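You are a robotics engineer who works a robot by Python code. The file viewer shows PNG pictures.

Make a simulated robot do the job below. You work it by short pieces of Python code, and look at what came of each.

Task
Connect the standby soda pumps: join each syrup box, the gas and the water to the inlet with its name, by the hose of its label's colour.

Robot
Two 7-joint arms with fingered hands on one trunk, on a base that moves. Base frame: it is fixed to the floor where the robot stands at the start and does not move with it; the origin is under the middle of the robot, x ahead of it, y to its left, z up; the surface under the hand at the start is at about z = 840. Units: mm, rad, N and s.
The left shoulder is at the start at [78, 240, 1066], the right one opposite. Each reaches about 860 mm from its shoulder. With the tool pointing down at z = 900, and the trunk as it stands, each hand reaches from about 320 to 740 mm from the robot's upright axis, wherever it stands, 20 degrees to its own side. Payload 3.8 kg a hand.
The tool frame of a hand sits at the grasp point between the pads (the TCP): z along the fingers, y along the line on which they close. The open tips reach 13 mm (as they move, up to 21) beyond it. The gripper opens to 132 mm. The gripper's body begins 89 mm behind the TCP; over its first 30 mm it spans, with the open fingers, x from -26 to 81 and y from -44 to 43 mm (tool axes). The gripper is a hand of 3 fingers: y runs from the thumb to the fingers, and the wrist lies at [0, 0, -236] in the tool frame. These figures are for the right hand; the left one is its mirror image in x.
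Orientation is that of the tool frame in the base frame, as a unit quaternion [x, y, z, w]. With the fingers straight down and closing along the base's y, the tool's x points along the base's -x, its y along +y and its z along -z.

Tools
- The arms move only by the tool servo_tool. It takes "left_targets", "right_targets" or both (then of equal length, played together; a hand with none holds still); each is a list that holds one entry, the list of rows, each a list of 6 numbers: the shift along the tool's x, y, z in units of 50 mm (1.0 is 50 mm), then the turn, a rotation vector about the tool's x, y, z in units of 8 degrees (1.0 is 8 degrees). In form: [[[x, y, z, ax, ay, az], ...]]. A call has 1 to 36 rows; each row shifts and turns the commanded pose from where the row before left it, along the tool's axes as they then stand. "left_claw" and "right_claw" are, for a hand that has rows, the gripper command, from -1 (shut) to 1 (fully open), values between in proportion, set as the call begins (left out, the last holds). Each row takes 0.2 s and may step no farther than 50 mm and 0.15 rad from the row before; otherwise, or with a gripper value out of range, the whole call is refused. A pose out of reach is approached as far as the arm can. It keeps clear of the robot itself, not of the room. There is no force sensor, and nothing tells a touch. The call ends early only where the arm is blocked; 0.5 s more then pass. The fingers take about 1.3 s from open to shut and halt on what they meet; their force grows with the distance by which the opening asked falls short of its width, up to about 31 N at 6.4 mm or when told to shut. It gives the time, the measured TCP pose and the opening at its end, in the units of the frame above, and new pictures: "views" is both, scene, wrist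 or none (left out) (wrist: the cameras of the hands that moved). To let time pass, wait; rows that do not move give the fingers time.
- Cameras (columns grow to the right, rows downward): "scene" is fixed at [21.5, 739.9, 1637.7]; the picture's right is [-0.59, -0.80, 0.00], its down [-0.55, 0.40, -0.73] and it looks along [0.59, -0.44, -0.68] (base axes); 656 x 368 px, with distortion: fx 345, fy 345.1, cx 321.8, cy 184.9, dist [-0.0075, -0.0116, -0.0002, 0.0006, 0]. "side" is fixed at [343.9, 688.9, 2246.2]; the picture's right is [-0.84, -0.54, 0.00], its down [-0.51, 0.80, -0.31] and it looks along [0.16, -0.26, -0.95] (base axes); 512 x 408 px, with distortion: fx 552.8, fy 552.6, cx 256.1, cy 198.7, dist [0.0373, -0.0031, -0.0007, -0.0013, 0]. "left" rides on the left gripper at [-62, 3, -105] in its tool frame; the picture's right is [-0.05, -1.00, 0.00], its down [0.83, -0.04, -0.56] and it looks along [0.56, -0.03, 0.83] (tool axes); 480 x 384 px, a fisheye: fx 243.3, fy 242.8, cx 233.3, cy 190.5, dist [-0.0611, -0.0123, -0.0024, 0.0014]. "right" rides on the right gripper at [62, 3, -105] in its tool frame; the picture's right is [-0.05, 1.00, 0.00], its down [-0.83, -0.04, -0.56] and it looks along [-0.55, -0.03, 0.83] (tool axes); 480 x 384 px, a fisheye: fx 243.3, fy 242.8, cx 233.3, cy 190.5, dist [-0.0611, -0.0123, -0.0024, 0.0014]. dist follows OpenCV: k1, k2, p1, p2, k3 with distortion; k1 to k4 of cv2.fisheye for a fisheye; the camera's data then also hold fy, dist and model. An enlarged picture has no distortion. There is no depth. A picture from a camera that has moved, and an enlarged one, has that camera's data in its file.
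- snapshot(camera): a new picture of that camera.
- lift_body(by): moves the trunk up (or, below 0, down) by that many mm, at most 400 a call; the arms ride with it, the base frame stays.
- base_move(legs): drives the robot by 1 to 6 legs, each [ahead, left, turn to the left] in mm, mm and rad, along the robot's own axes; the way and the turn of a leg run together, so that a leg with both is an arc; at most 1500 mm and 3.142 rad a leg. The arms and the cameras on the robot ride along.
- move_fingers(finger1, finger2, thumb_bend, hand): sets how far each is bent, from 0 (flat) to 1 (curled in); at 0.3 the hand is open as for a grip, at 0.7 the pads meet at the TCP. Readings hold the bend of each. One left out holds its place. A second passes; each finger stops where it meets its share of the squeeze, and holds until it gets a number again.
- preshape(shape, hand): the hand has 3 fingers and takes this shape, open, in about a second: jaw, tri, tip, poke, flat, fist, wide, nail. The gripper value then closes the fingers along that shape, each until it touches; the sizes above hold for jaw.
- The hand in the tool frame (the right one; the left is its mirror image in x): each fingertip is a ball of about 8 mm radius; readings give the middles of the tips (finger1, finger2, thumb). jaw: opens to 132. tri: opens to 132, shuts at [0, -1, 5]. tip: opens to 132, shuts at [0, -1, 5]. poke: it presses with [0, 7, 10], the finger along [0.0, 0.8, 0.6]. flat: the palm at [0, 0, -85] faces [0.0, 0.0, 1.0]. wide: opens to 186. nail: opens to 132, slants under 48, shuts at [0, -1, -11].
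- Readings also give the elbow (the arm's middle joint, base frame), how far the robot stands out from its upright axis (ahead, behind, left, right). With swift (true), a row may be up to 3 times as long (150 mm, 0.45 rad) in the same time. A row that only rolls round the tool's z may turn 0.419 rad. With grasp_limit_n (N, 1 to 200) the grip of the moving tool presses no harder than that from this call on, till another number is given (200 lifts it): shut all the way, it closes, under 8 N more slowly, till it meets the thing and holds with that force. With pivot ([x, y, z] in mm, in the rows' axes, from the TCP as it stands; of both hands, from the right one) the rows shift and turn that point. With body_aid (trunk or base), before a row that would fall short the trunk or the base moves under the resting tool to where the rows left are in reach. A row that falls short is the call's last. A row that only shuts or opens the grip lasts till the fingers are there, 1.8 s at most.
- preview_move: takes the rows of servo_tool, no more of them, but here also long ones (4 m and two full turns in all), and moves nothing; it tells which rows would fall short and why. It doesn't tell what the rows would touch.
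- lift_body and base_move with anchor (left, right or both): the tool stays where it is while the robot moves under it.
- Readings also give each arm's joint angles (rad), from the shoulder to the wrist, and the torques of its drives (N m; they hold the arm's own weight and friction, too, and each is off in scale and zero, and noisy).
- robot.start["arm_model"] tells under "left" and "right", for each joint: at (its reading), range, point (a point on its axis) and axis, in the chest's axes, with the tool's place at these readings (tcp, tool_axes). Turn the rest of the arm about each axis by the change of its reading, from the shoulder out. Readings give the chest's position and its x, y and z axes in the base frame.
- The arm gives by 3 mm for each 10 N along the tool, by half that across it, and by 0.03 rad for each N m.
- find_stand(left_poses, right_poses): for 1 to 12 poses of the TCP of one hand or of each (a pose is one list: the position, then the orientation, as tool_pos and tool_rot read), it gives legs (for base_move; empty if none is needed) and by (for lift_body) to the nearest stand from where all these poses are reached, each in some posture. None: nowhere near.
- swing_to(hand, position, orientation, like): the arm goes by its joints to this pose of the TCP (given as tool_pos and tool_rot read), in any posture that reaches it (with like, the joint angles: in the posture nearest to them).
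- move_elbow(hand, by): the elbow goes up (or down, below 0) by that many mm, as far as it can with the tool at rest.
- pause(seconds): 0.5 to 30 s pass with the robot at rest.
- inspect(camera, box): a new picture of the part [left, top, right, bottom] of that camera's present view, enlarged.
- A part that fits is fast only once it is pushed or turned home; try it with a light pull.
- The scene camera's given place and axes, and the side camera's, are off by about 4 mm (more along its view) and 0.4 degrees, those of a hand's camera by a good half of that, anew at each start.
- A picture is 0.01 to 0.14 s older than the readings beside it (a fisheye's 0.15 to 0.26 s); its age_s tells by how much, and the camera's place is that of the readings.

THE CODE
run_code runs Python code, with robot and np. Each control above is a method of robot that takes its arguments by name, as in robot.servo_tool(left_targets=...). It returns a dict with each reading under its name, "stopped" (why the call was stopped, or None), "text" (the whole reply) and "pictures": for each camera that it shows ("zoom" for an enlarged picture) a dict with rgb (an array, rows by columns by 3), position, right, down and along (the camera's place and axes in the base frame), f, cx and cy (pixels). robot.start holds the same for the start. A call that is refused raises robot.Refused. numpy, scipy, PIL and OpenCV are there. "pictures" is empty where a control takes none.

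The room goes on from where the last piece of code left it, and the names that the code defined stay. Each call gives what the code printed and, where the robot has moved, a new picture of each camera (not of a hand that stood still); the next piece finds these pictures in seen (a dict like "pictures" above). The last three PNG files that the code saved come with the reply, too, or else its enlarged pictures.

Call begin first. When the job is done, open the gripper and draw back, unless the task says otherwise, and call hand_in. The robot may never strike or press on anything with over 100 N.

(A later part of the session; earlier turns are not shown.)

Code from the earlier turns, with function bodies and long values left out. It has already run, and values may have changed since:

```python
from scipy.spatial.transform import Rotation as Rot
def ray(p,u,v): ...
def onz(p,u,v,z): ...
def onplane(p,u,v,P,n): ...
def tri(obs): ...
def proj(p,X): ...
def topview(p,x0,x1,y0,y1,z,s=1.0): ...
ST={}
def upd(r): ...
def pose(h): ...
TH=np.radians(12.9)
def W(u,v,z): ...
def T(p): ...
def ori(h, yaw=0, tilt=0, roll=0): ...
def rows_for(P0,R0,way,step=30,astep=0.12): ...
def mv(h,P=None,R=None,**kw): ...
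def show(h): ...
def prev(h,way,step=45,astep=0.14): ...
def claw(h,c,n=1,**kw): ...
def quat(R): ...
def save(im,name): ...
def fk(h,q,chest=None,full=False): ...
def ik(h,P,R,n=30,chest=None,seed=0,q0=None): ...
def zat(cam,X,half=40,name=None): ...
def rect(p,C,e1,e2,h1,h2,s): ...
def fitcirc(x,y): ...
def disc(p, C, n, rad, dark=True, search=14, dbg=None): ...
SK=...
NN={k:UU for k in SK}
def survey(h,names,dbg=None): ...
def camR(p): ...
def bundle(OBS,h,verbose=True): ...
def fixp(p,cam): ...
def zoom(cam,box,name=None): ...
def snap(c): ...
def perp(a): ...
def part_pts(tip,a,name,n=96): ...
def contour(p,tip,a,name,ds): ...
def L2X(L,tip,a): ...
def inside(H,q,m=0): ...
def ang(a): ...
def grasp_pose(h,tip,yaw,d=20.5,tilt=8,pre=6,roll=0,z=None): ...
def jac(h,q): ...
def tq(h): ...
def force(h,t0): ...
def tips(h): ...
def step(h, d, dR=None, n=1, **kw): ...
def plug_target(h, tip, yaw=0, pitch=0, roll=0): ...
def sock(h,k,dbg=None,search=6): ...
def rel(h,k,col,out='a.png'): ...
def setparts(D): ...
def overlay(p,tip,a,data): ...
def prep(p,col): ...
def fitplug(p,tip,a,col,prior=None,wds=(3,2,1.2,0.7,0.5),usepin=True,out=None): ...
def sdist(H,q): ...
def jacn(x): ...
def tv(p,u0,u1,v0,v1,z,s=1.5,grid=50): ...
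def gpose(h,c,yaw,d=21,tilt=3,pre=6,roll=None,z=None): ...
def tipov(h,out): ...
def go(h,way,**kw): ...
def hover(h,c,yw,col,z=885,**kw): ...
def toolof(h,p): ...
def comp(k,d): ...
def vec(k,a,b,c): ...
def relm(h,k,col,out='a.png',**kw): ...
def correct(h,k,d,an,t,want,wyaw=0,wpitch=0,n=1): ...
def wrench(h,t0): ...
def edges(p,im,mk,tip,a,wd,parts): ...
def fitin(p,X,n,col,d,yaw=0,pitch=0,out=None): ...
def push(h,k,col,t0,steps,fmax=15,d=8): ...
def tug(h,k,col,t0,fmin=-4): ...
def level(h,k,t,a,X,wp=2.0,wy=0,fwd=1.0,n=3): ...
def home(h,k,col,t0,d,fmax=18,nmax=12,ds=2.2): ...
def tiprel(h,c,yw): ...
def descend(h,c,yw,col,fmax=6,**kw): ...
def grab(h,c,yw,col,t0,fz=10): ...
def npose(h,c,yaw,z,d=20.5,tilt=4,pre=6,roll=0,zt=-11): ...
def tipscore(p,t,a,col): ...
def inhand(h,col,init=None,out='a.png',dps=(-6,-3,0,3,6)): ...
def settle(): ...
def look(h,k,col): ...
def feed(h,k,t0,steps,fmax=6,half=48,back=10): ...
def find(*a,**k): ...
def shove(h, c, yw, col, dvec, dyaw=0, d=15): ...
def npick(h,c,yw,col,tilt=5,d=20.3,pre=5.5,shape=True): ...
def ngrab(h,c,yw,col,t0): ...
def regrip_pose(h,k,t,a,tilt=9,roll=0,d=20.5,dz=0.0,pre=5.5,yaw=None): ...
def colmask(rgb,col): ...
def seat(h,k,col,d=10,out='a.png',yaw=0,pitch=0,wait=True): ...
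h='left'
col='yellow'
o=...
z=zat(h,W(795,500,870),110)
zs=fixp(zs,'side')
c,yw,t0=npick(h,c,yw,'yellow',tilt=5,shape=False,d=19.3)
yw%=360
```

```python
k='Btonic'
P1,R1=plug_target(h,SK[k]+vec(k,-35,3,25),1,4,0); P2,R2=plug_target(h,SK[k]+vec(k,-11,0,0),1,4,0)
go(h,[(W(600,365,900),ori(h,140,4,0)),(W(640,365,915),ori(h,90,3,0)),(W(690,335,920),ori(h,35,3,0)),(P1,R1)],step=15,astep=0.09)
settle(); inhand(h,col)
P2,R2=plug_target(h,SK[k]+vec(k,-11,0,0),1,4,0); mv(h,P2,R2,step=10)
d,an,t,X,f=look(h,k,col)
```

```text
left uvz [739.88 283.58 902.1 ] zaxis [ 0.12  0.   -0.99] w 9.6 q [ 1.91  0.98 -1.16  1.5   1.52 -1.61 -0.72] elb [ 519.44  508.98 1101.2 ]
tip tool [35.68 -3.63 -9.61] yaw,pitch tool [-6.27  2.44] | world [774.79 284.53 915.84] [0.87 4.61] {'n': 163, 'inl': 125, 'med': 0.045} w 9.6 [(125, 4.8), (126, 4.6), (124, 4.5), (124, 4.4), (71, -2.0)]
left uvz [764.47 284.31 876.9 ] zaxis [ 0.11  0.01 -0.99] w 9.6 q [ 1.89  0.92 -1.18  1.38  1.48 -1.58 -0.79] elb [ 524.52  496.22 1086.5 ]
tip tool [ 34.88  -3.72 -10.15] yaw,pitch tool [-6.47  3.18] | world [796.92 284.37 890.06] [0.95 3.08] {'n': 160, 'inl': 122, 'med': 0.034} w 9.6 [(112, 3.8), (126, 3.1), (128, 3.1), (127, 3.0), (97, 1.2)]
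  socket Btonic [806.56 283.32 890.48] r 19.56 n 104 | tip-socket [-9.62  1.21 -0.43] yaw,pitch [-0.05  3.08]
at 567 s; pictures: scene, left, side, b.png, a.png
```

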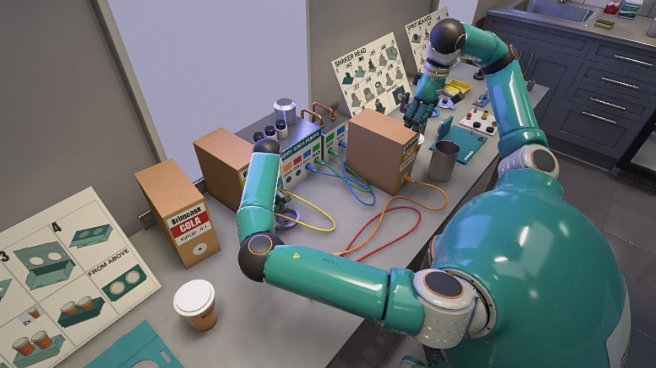

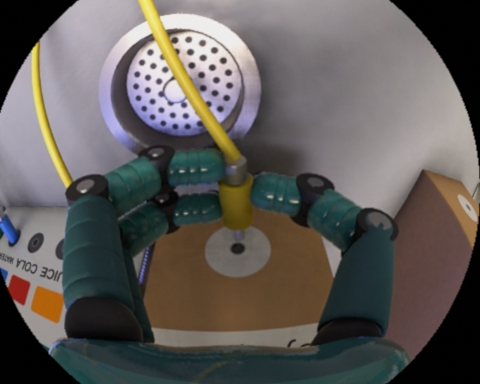

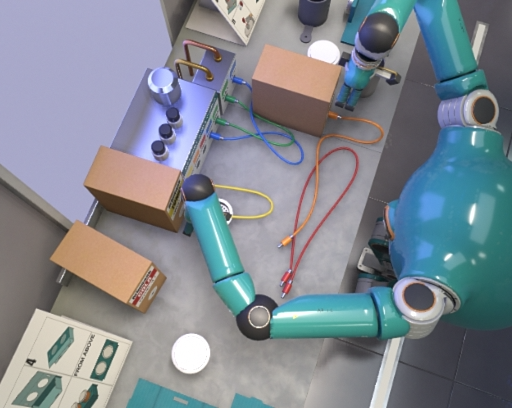

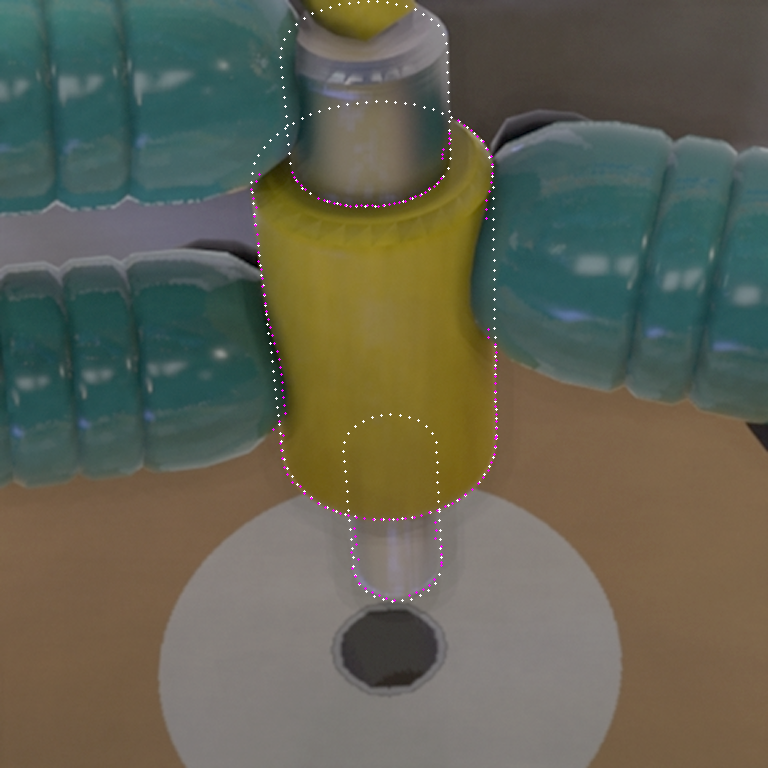

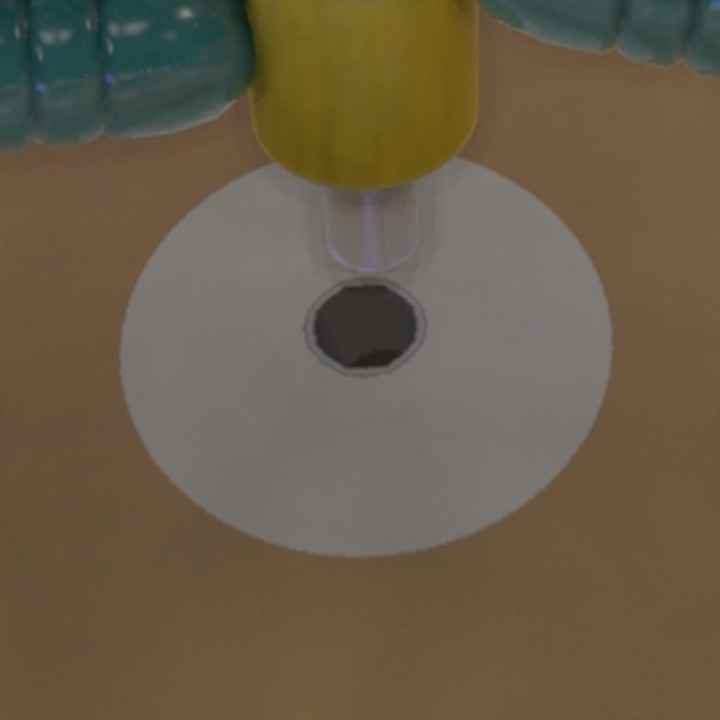

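```python
SK[k]=X.copy()
correct(h,k,d,an,t,(-3,0,0.0),wyaw=0,wpitch=3.6,n=2)
d,an,t,X,f=look(h,k,col); t0=tq(h)
```

```text
tip tool [ 34.67  -3.64 -10.11] yaw,pitch tool [-6.4   3.59] | world [802.69 282.37 891.61] [0.88 2.62] {'n': 167, 'inl': 140, 'med': 0.047} w 9.6 [(120, 3.5), (147, 2.7), (149, 2.6), (150, 2.6), (132, 1.7)]
  socket Btonic [805.88 281.75 891.42] r 19.43 n 100 | tip-socket [-3.18  0.68  0.19] yaw,pitch [-0.12  2.62]
at 568 s; pictures: scene, left, side, b.png, a.png
```

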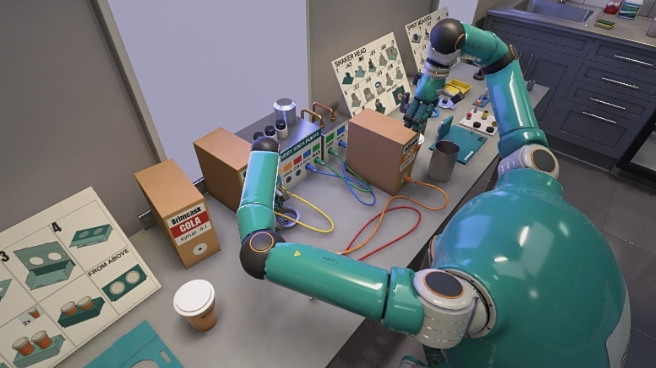

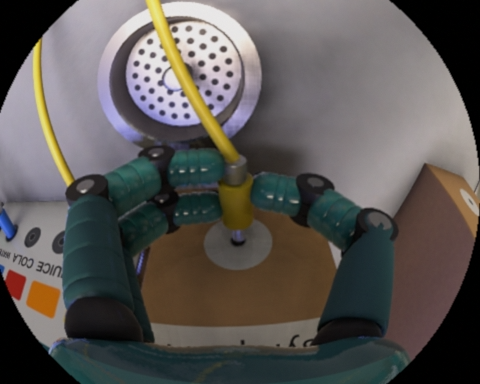

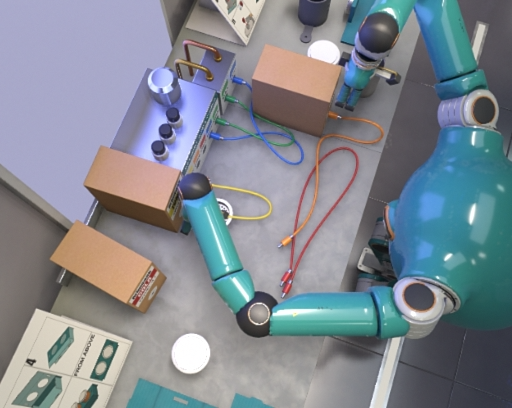

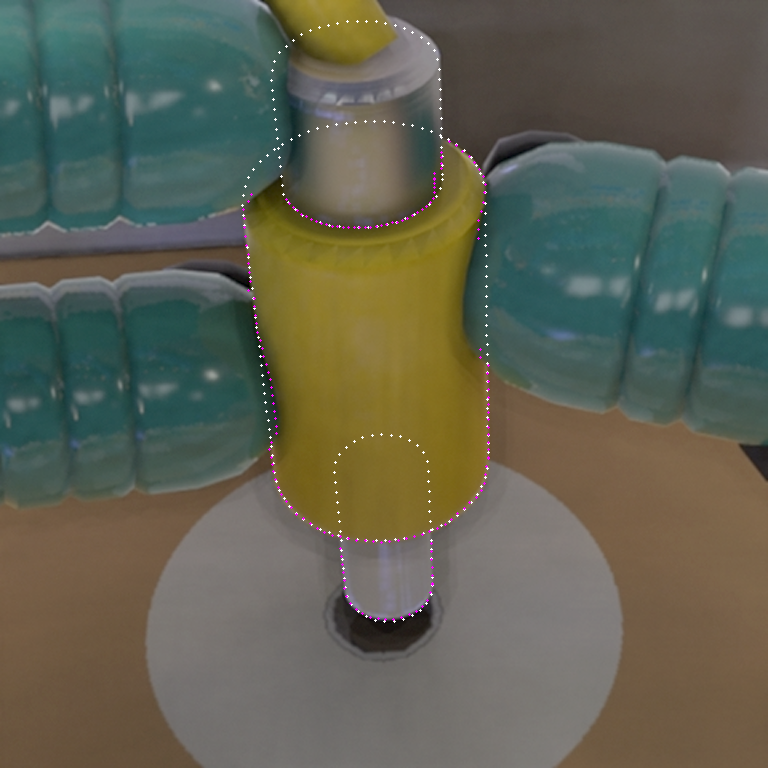

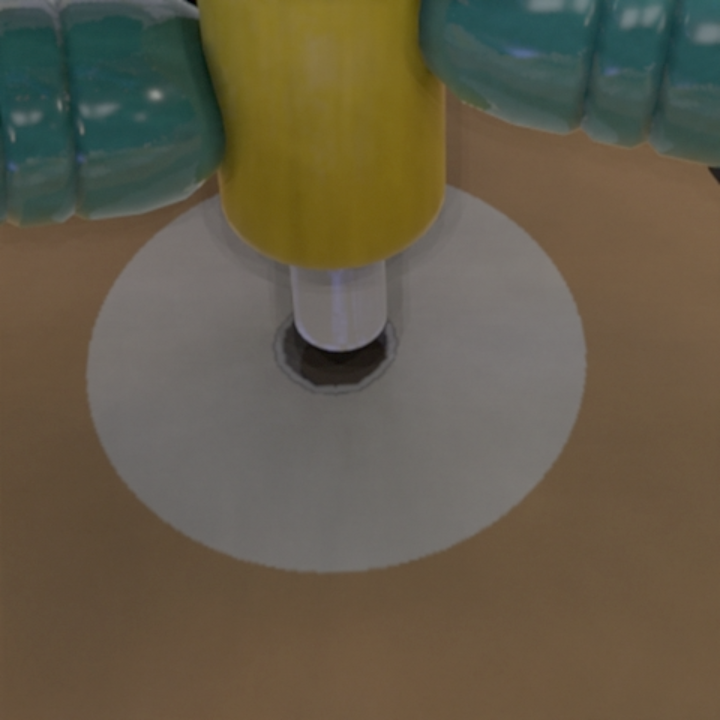

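```python
SK[k]=X.copy()
step(h,vec(k,1.0,-0.6,0.0)); t0=tq(h)
F=feed(h,k,t0,[(2,0,0),(2,0,0),(2,0,0.1),(2,0,0.1),(1.5,0,0.1),(1.5,0,0.1)],fmax=4.5)
t,a,X=seat(h,k,col,7,pitch=3)
```

```text
[772.62 283.16 877.2 ] F [ 0.01 -0.19 -0.05] w 9.6
[775.62 281.96 877.7 ] F [ 0.28  0.12 -0.33] w 9.6
[775.14 282.99 879.3 ] F [ 0.9  -0.06  0.63] w 9.6
[777.39 282.07 877.  ] F [ 2.4 -0.4  0.9] w 9.7
[778.85 280.81 878.  ] F [ 2.17 -0.79  0.35] w 9.6
[780.2  280.91 876.8 ] F [ 2.78 -0.68  0.67] w 9.6
seat Btonic X [807.25 283.4  890.52] (19.02, 78) DEPTH,yaw,pitch,off [7.32 1.02 3.25 0.06 0.09] {'n': 140, 'inl': 110} [(7.3, 3.2, 110), (7.3, 3.2, 110), (7.3, 3.3, 110), (7.3, 3.3, 110), (7.3, 3.3, 110), (7.3, 3.3, 110)]
   fingertips rel. body centre (in,left,up) [[-20.7, -10.3, -1.6], [2.4, -12.3, 0.1], [-6.0, 14.6, -0.5]]
at 572 s; pictures: scene, left, side, a.png
```

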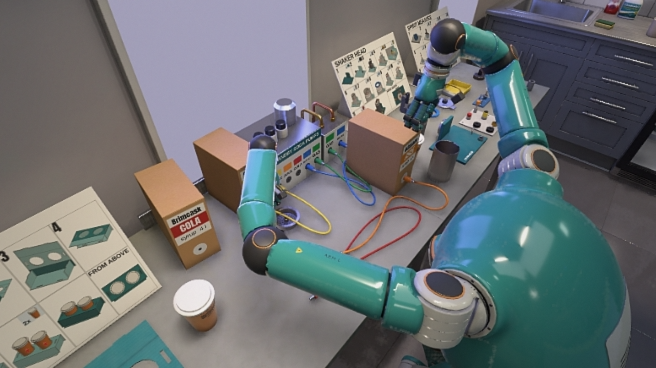

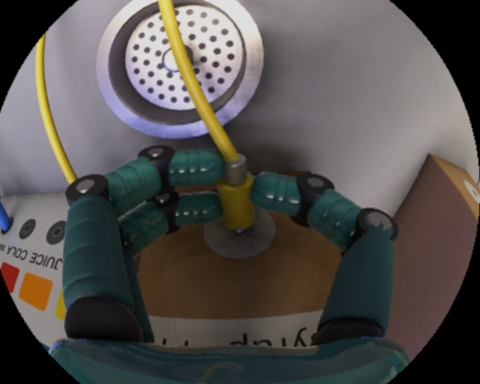

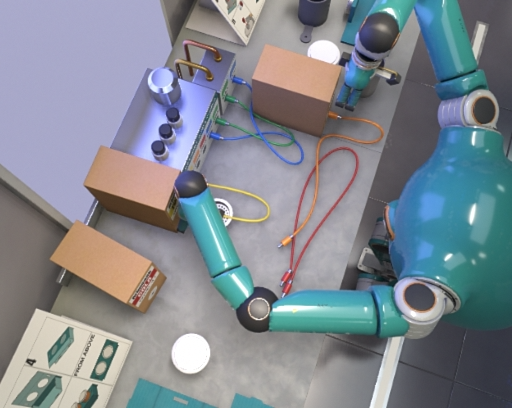

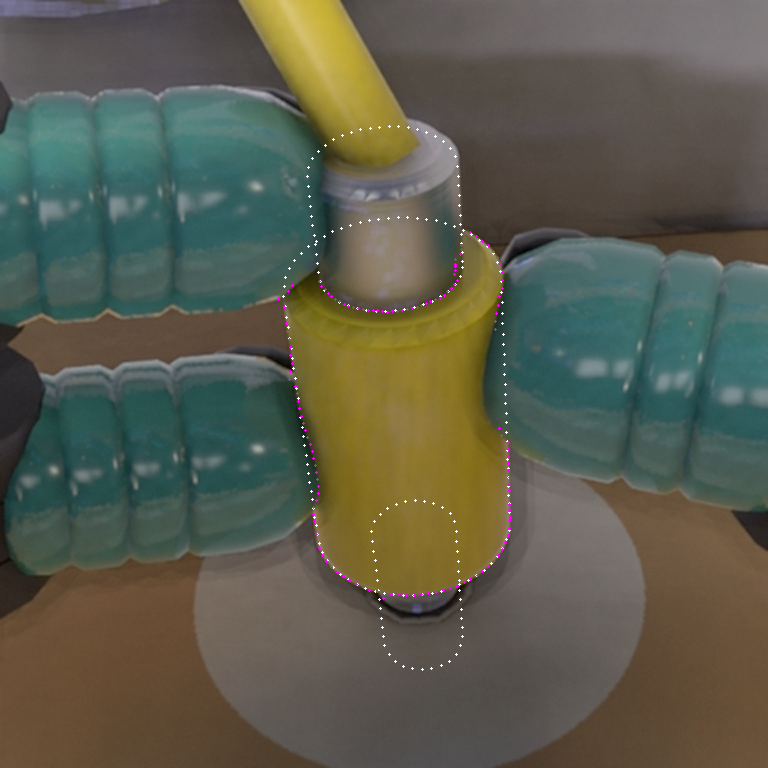

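```python
claw(h,-0.64,3,grasp_limit_n=200)
t,a,X=seat(h,k,col,7,pitch=4,out='b.png')
regrip_pose(h,k,t,a,tilt=14,roll=0,yaw=1)
t,a,X=seat(h,k,col,7,pitch=4)
```

```text
seat Btonic X [806.1  282.12 890.57] (19.26, 101) DEPTH,yaw,pitch,off [ 7.06  1.76  2.95 -0.01  0.25] {'n': 163, 'inl': 152} [(7.1, 2.9, 152), (7.1, 2.9, 152), (7.1, 2.9, 152), (7.1, 2.9, 152), (7.1, 2.9, 152), (7.1, 2.9, 152)]
   fingertips rel. body centre (in,left,up) [[-20.4, -17.9, -3.2], [2.7, -21.0, -0.6], [-4.6, 21.2, -0.2]]
regrip move [ 0.29 -1.81  0.7 ] [-1.7  -7.78  0.79]
seat Btonic X [807.74 282.11 891.87] (18.97, 93) DEPTH,yaw,pitch,off [ 7.1   1.69  2.94 -0.03  0.17] {'n': 160, 'inl': 142} [(7.1, 2.9, 142), (7.1, 2.9, 141), (7.1, 2.9, 140), (7.1, 2.9, 142), (7.1, 2.9, 141), (7.1, 2.9, 141)]
   fingertips rel. body centre (in,left,up) [[-20.2, -18.8, -4.0], [2.2, -21.5, 2.0], [-5.5, 20.6, -0.0]]
at 576 s; pictures: scene, left, side, b.png, a.png
```

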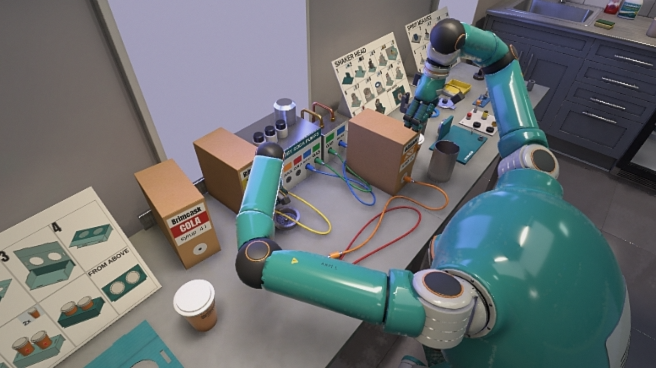

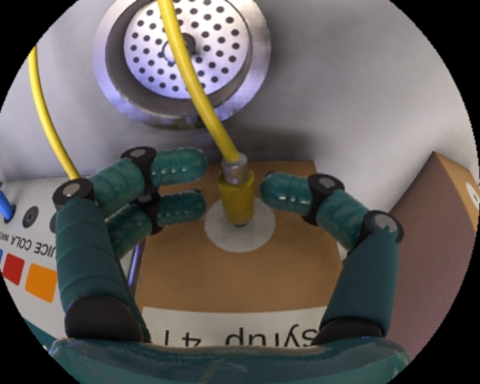

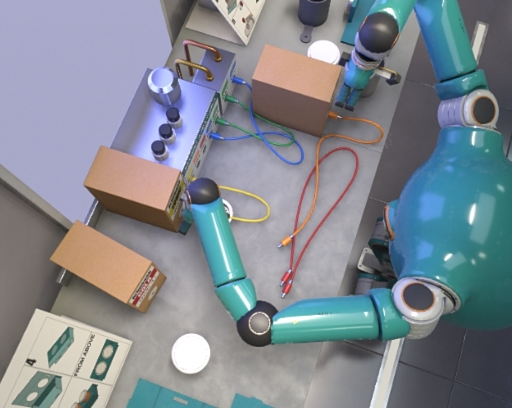

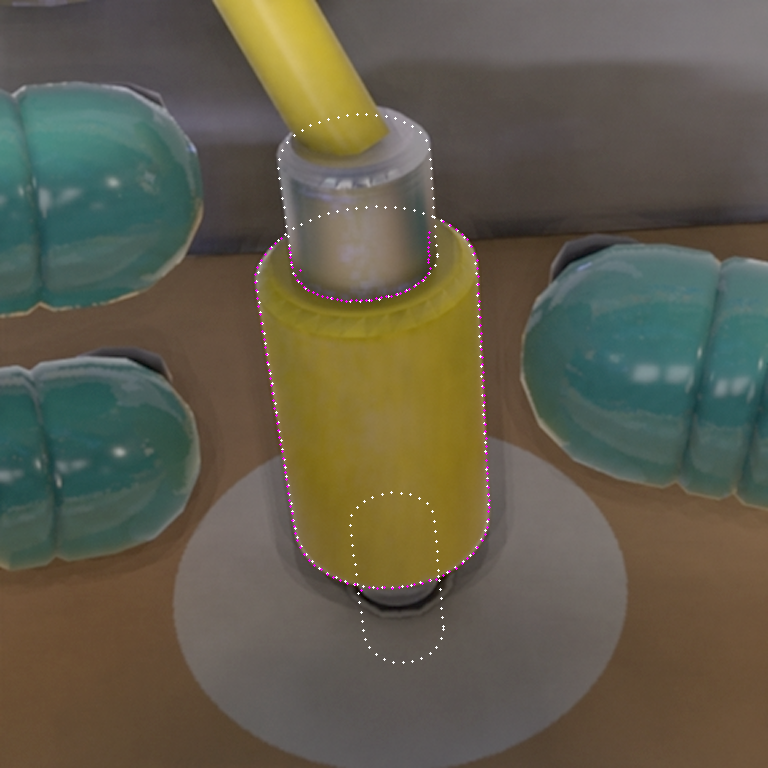

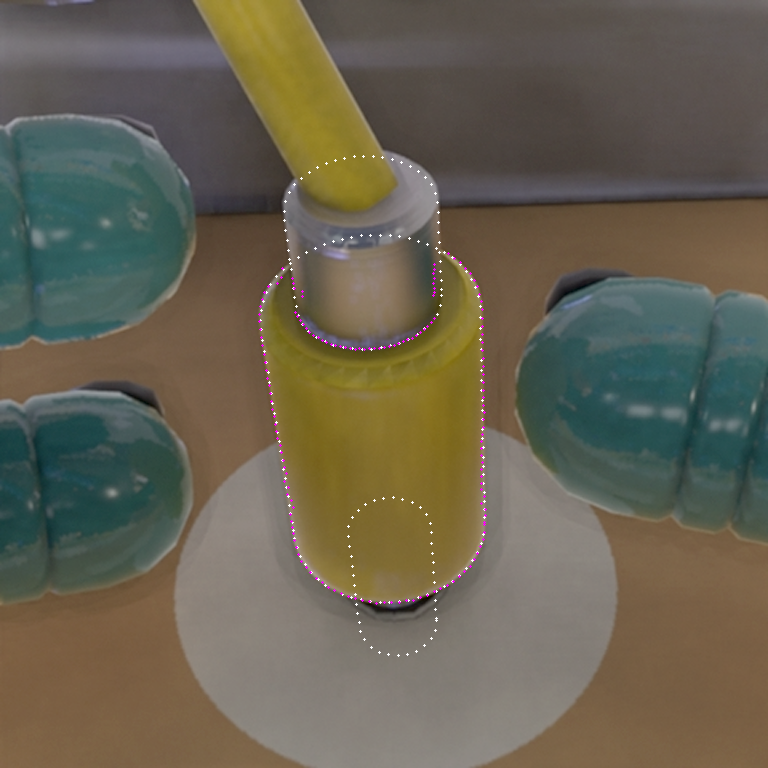

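```python
t0=tq(h); claw(h,-1,3,grasp_limit_n=200); print(ST['left_gripper_width'],comp(k,W(*force(h,t0))))
t,a,X=seat(h,k,col,7,pitch=3,out='b.png')
level(h,k,t,a,X,wp=1.8,wy=0.3,fwd=1.0); print(comp(k,W(*force(h,t0))))
t,a,X=home(h,k,col,t0,13,fmax=15.5,nmax=9)
```

```text
7.2 [-0.14  0.36  0.57]
seat Btonic X [807.54 282.08 892.02] (19.0, 65) DEPTH,yaw,pitch,off [ 7.35 -0.76  2.54  0.21  0.08] {'n': 113, 'inl': 96} [(7.3, 2.5, 96), (7.3, 2.5, 96), (7.3, 2.5, 96), (7.4, 2.6, 96), (7.3, 2.5, 96), (7.3, 2.5, 96)]
   fingertips rel. body centre (in,left,up) [[-19.3, -9.4, -4.1], [3.7, -11.4, 2.3], [-5.6, 14.7, -0.1]]
level [ 0.87 -0.44  0.31] [-0.76  2.54]
[ 0.6  -0.4   0.13]
[784.49 280.34 879.2 ] F [ 3.2  -0.12 -0.62] w 5.8
[783.73 280.62 879.1 ] F [ 4.57 -0.3   0.32] w 5.8
[785.1  278.56 879.3 ] F [ 6.01 -1.11  0.59] w 5.8
[786.26 280.03 879.7 ] F [ 8.47 -1.01  0.82] w 5.8
[789.57 279.69 879.2 ] F [ 7.19 -0.93 -0.25] w 5.8
[789.69 279.76 879.5 ] F [ 9.78 -0.64  0.9 ] w 5.8
[789.81 279.84 879.4 ] F [11.77 -0.34 -0.39] w 5.8
[794.41 278.89 879.4 ] F [10.43  0.26  1.01] w 5.8
[794.48 280.1  881.  ] F [11.37 -0.07  0.22] w 5.8
seat Btonic X [805.88 281.75 891.42] (18.43, 55) DEPTH,yaw,pitch,off [19.27  1.19  1.7  -0.43  0.06] {'n': 118, 'inl': 75} [(19.3, 1.7, 76), (18.0, -1.2, 58), (15.1, -4.6, 37), (19.3, 1.7, 75), (19.3, 1.7, 75), (19.3, 1.7, 76)]
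   fingertips rel. body centre (in,left,up) [[-19.1, -9.4, -3.3], [4.1, -11.1, 2.8], [-5.9, 13.7, 1.8]]
at 584 s; pictures: scene, left, side, b.png, a.png
```

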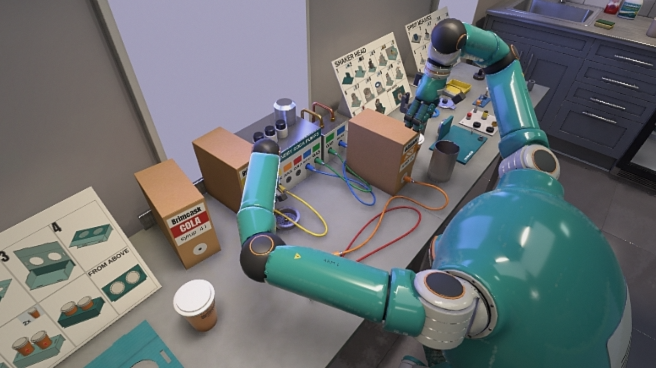

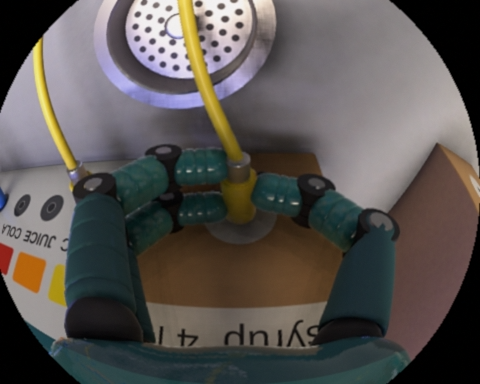

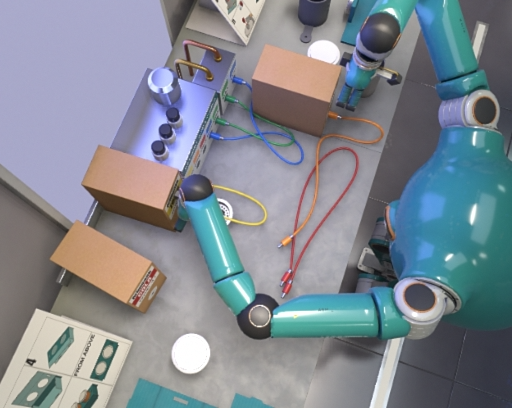

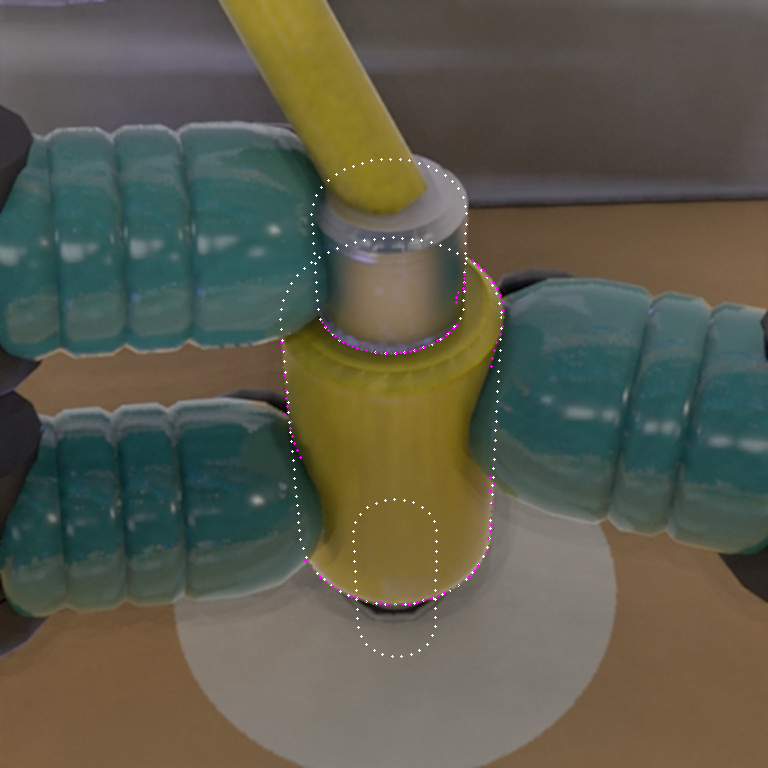

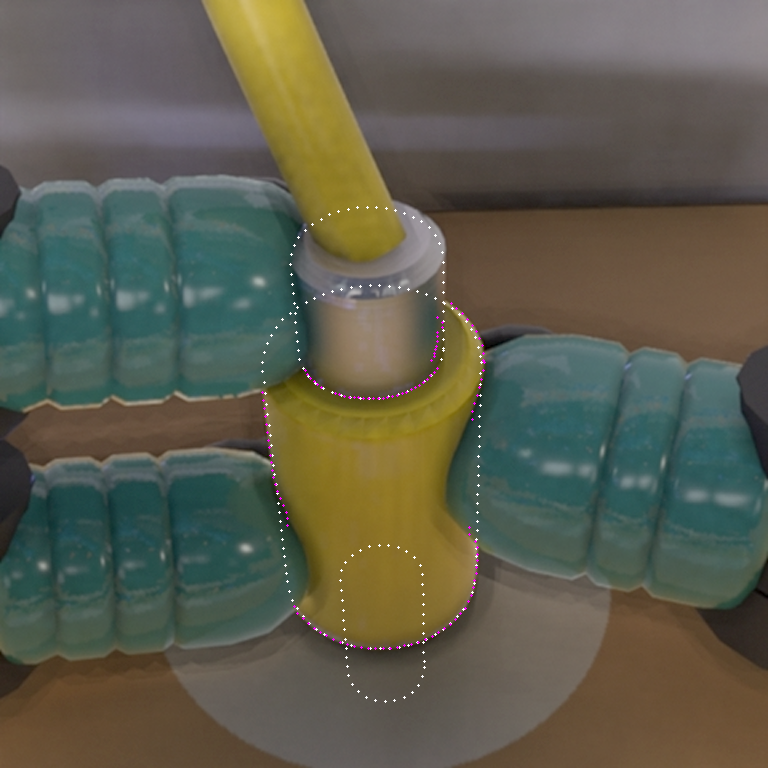

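```python
SK[k]=SK[k]+5.2*NN[k]
t,a,X=seat(h,k,col,13,out='c.png')
tug(h,k,col,t0)
step(h,vec(k,-8,0,40),n=2)
t,a,X=seat(h,k,col,13)
```

```text
seat Btonic X [810.64 281.33 891.72] (19.39, 55) DEPTH,yaw,pitch,off [14.23  1.06  1.58  0.09  0.07] {'n': 115, 'inl': 87} [(14.2, 1.6, 87), (14.2, 1.6, 87), (14.2, 1.6, 87), (14.2, 1.6, 85), (14.2, 1.6, 86), (14.2, 1.6, 87)]
   fingertips rel. body centre (in,left,up) [[-18.8, -9.4, -3.4], [4.4, -11.1, 2.6], [-5.6, 13.7, 1.6]]
  tug [794.19 280.17 881.2 ] [5.78 1.05 0.73]
  tug [794.24 279.95 879.9 ] [ 0.44  2.11 -0.82]
  tug [794.05 280.   880.  ] [-1.46  2.17  0.78]
  tug [793.95 280.02 879.9 ] [-3.5   2.07 -0.7 ]
  tug [793.67 279.67 878.2 ] [-5.46  2.25 -1.  ]
seat Btonic X [811.03 280.74 890.78] (19.31, 55) DEPTH,yaw,pitch,off [13.84  0.21  1.77  0.19  0.06] {'n': 117, 'inl': 89} [(13.8, 1.8, 89), (13.8, 1.8, 89), (13.8, 1.8, 89), (13.9, 1.8, 89), (13.8, 1.8, 89), (13.8, 1.8, 89)]
   fingertips rel. body centre (in,left,up) [[-19.6, -9.8, -3.9], [3.6, -12.1, 1.6], [-6.7, 13.9, 1.9]]
seat Btonic X [811.83 281.12 890.04] (19.17, 85) DEPTH,yaw,pitch,off [13.74  0.17  1.76  0.09  0.13] {'n': 152, 'inl': 151} [(13.7, 1.8, 151), (13.7, 1.8, 151), (13.7, 1.8, 151), (13.7, 1.7, 151), (13.7, 1.7, 151), (13.7, 1.8, 151)]
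   fingertips rel. body centre (in,left,up) [[-30.3, -19.7, 36.4], [-7.3, -21.7, 42.3], [-16.0, 20.6, 40.7]]
at 590 s; pictures: scene, left, side, c.png, b.png, a.png
```

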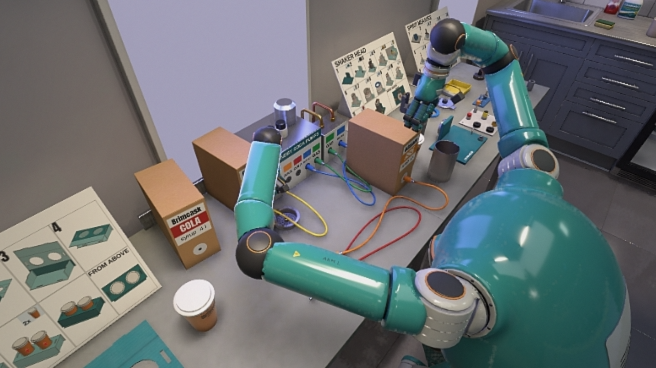

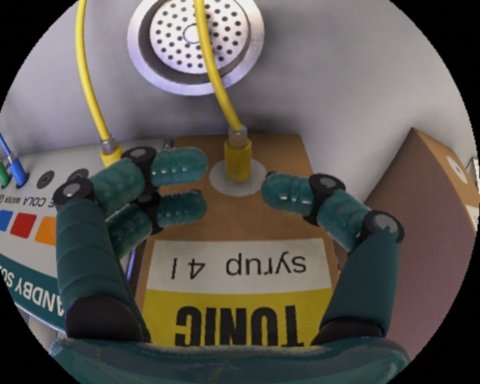

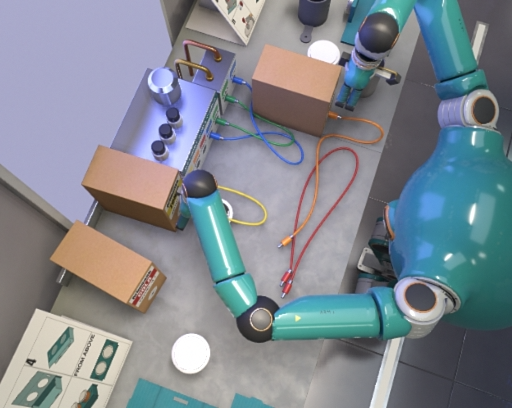

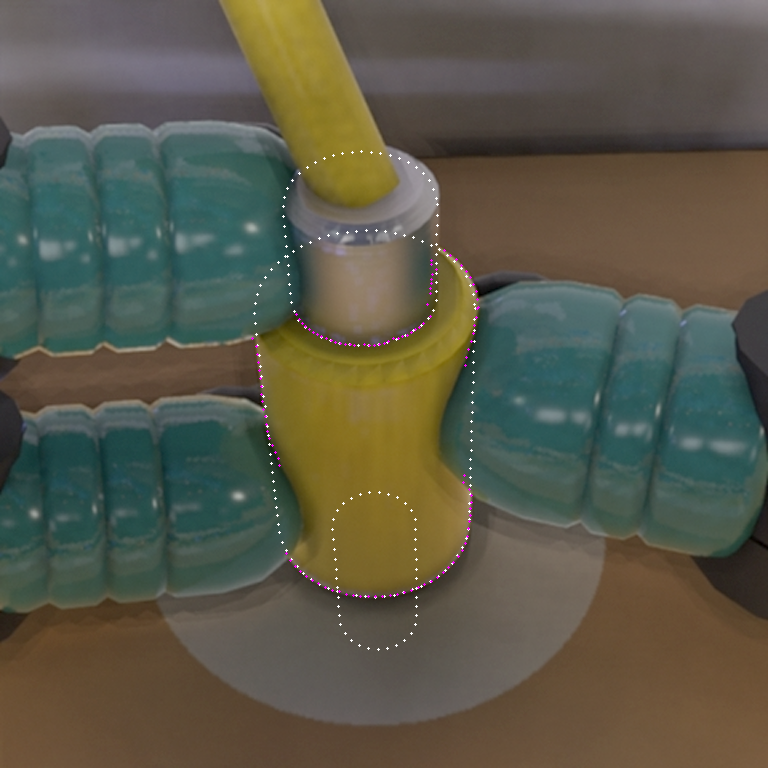

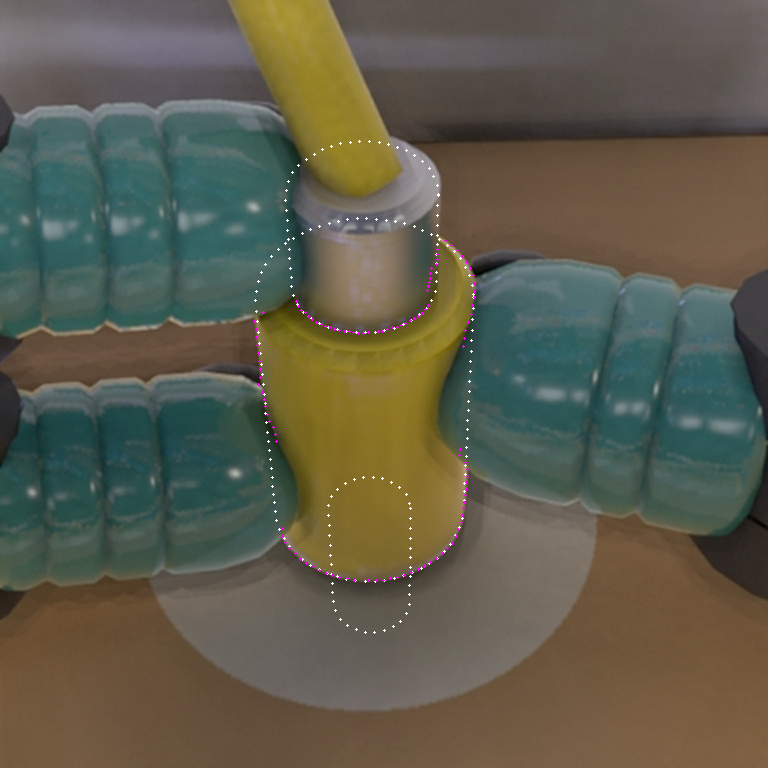

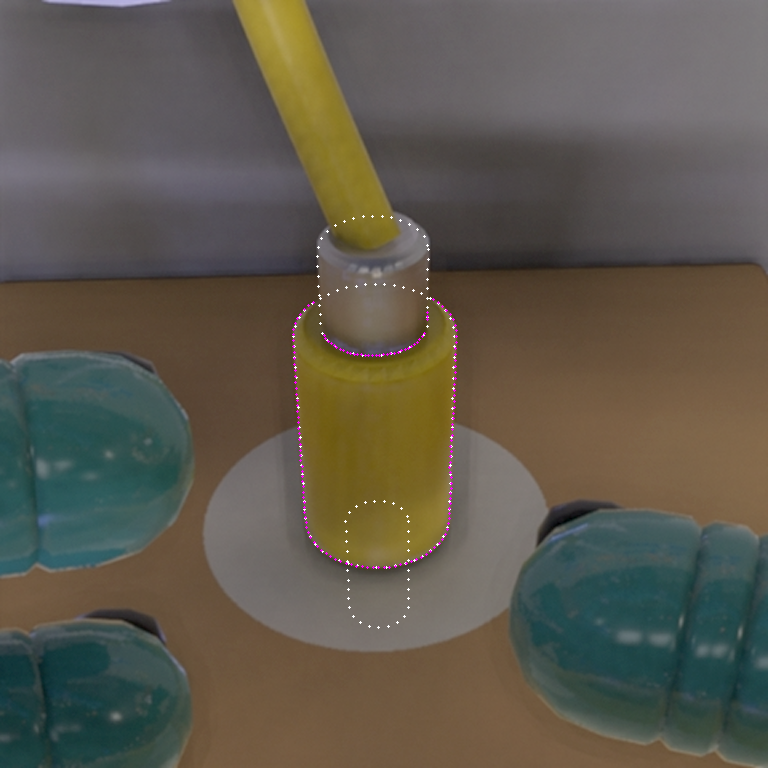

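```python
SK['Btonic']=X.copy()
mv(h,W(700,290,960),ori(h,0,8,0),step=20)
am=robot.start['arm_model']['left']; 
try: print([j['range'] for j in am['joints']])
except Exception as e: print(am.keys() if hasattr(am,'keys') else am)
for dv in (0,100,160):
    print('shift',dv); r=prev(h,[(W(740,150+dv,920),ori(h,-5,4,22)),(W(785,150+dv,880),ori(h,-5,4,22)),(W(795,150+dv,880),ori(h,-5,12,22))],step=100,astep=0.3)
```

```text
left uvz [699.43 290.17 959.8 ] zaxis [ 0.14 -0.   -0.99] w 24.7 q [ 1.98  1.09 -1.1   1.68  1.6  -1.71 -0.52] elb [ 500.21  531.65 1128.5 ]
dict_keys(['at', 'range', 'point', 'axis', 'slides', 'tcp', 'tool_axes'])
shift 0
4 every row is in reach
left fingertips at the last pose, as now bent (base frame): [[730.0, 300.0, 881.0], [754.0, 301.0, 885.0], [737.0, 338.0, 899.0]]
shift 100
4 every row is in reach
left fingertips at the last pose, as now bent (base frame): [[708.0, 397.0, 881.0], [731.0, 399.0, 885.0], [714.0, 435.0, 899.0]]
shift 160
4 every row is in reach
left fingertips at the last pose, as now bent (base frame): [[695.0, 456.0, 881.0], [718.0, 457.0, 885.0], [701.0, 494.0, 899.0]]
at 591 s; pictures: scene, left, side
```

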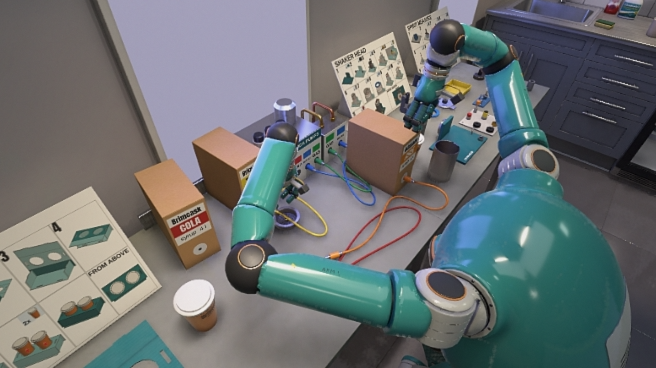

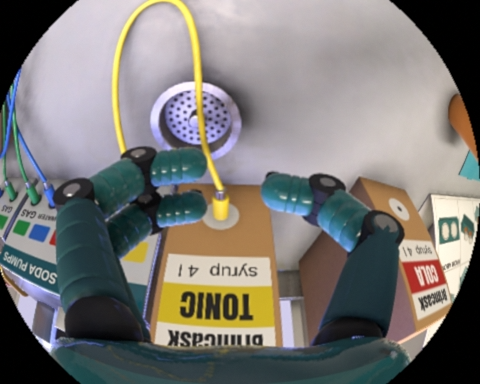

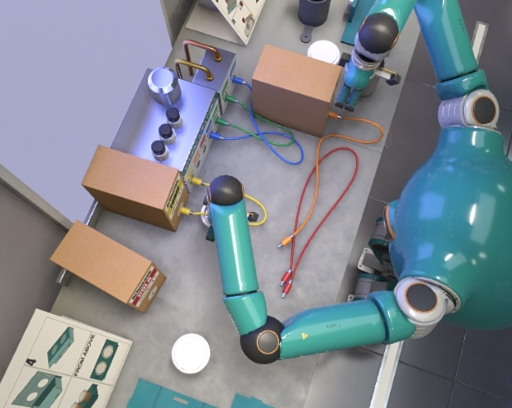

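```python
print(np.round(am['range'],2).tolist())
mv(h,W(600,290,950),ori(h,40,3,0),step=25,astep=0.14,quiet=True)
upd(robot.preshape(shape='jaw',hand=h)); claw(h,-0.6,5)
c,yw=hover(h,W(532,259,851.5),58,'orange',z=900)
p=snap(h); save(tv(p,440,660,150,420,846,3),'b.png')
```

```text
[[-1.15, 2.97], [-0.4, 2.57], [-2.57, 2.57], [0.03, 2.51], [-2.86, 2.86], [-2.01, 2.01], [-3.0, 3.0]]
left uvz [529.83 252.9  902.3 ] zaxis [ 0.08  0.01 -1.  ] w 26.6 q [ 1.89  1.13 -1.12  2.29  1.66 -1.64  0.93] elb [ 491.94  550.16 1117.3 ]
found orange centre [529.47 260.37 851.5 ] fit z 850.5 yaw,pitch [58.16 -2.18] {'n': 190, 'inl': 170, 'med': 0.016}
at 599 s; pictures: scene, left, side, a.png, b.png
```

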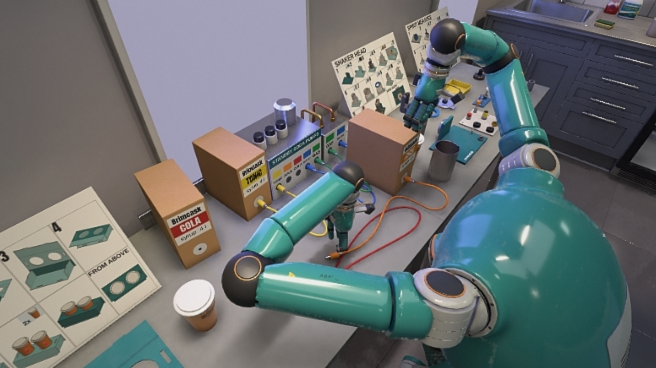

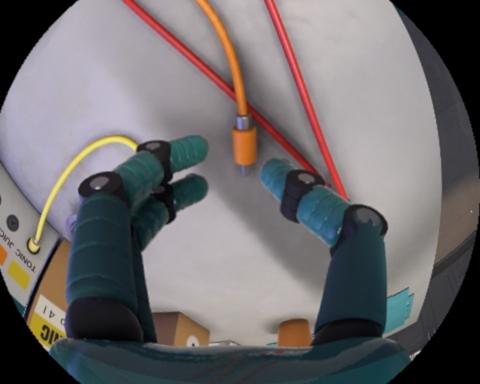

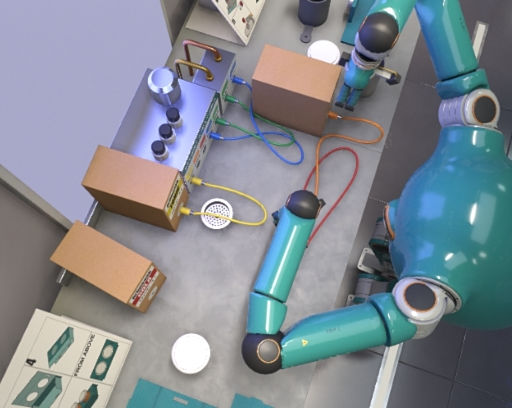

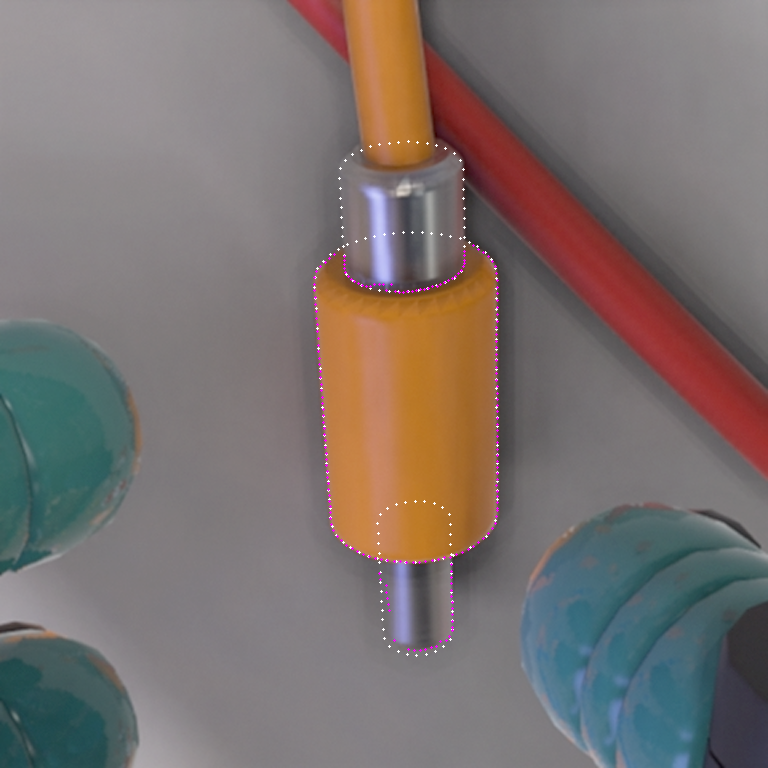

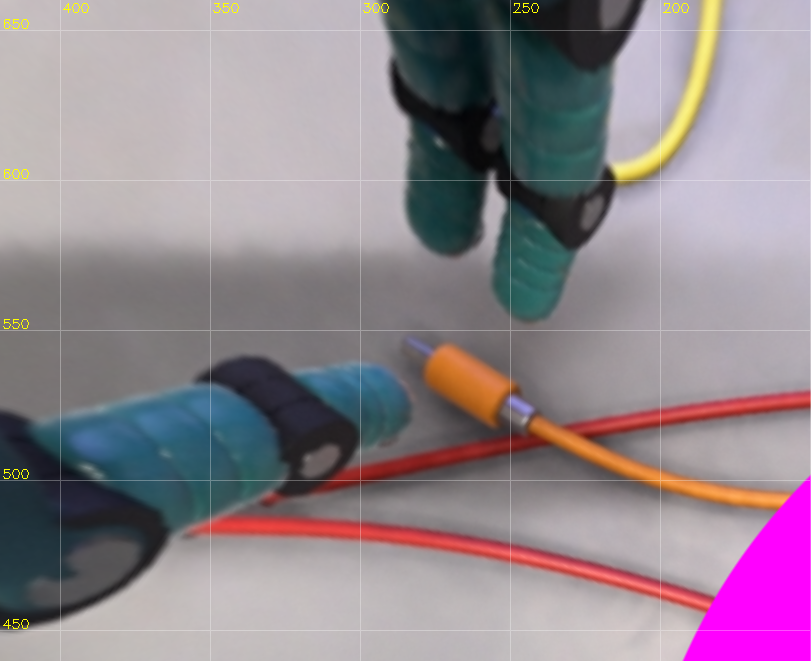

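```python
claw(h,-0.65,2)
shove(h,c,yw,'orange',W(33,38,0),dyaw=-3,d=11)
c,yw=find(h,c+W(33,38,0),yw-3,'orange',half=48)
zs=robot.inspect(camera='side',box=[190,90,400,310])['pictures']['zoom']; zs=fixp(zs,'side')
save(tv(zs,350,850,-170,420,846,1.6),'b.png')
```

```text
down [528.69 261.37 859.6 ] [ 0.22 -1.7  -3.25]
w 9.0
found orange centre [563.2  298.77 851.5 ] fit z 849.5 yaw,pitch [59.58  2.27] {'n': 190, 'inl': 170, 'med': 0.019}
at 608 s; pictures: scene, left, side, a.png, b.png
```

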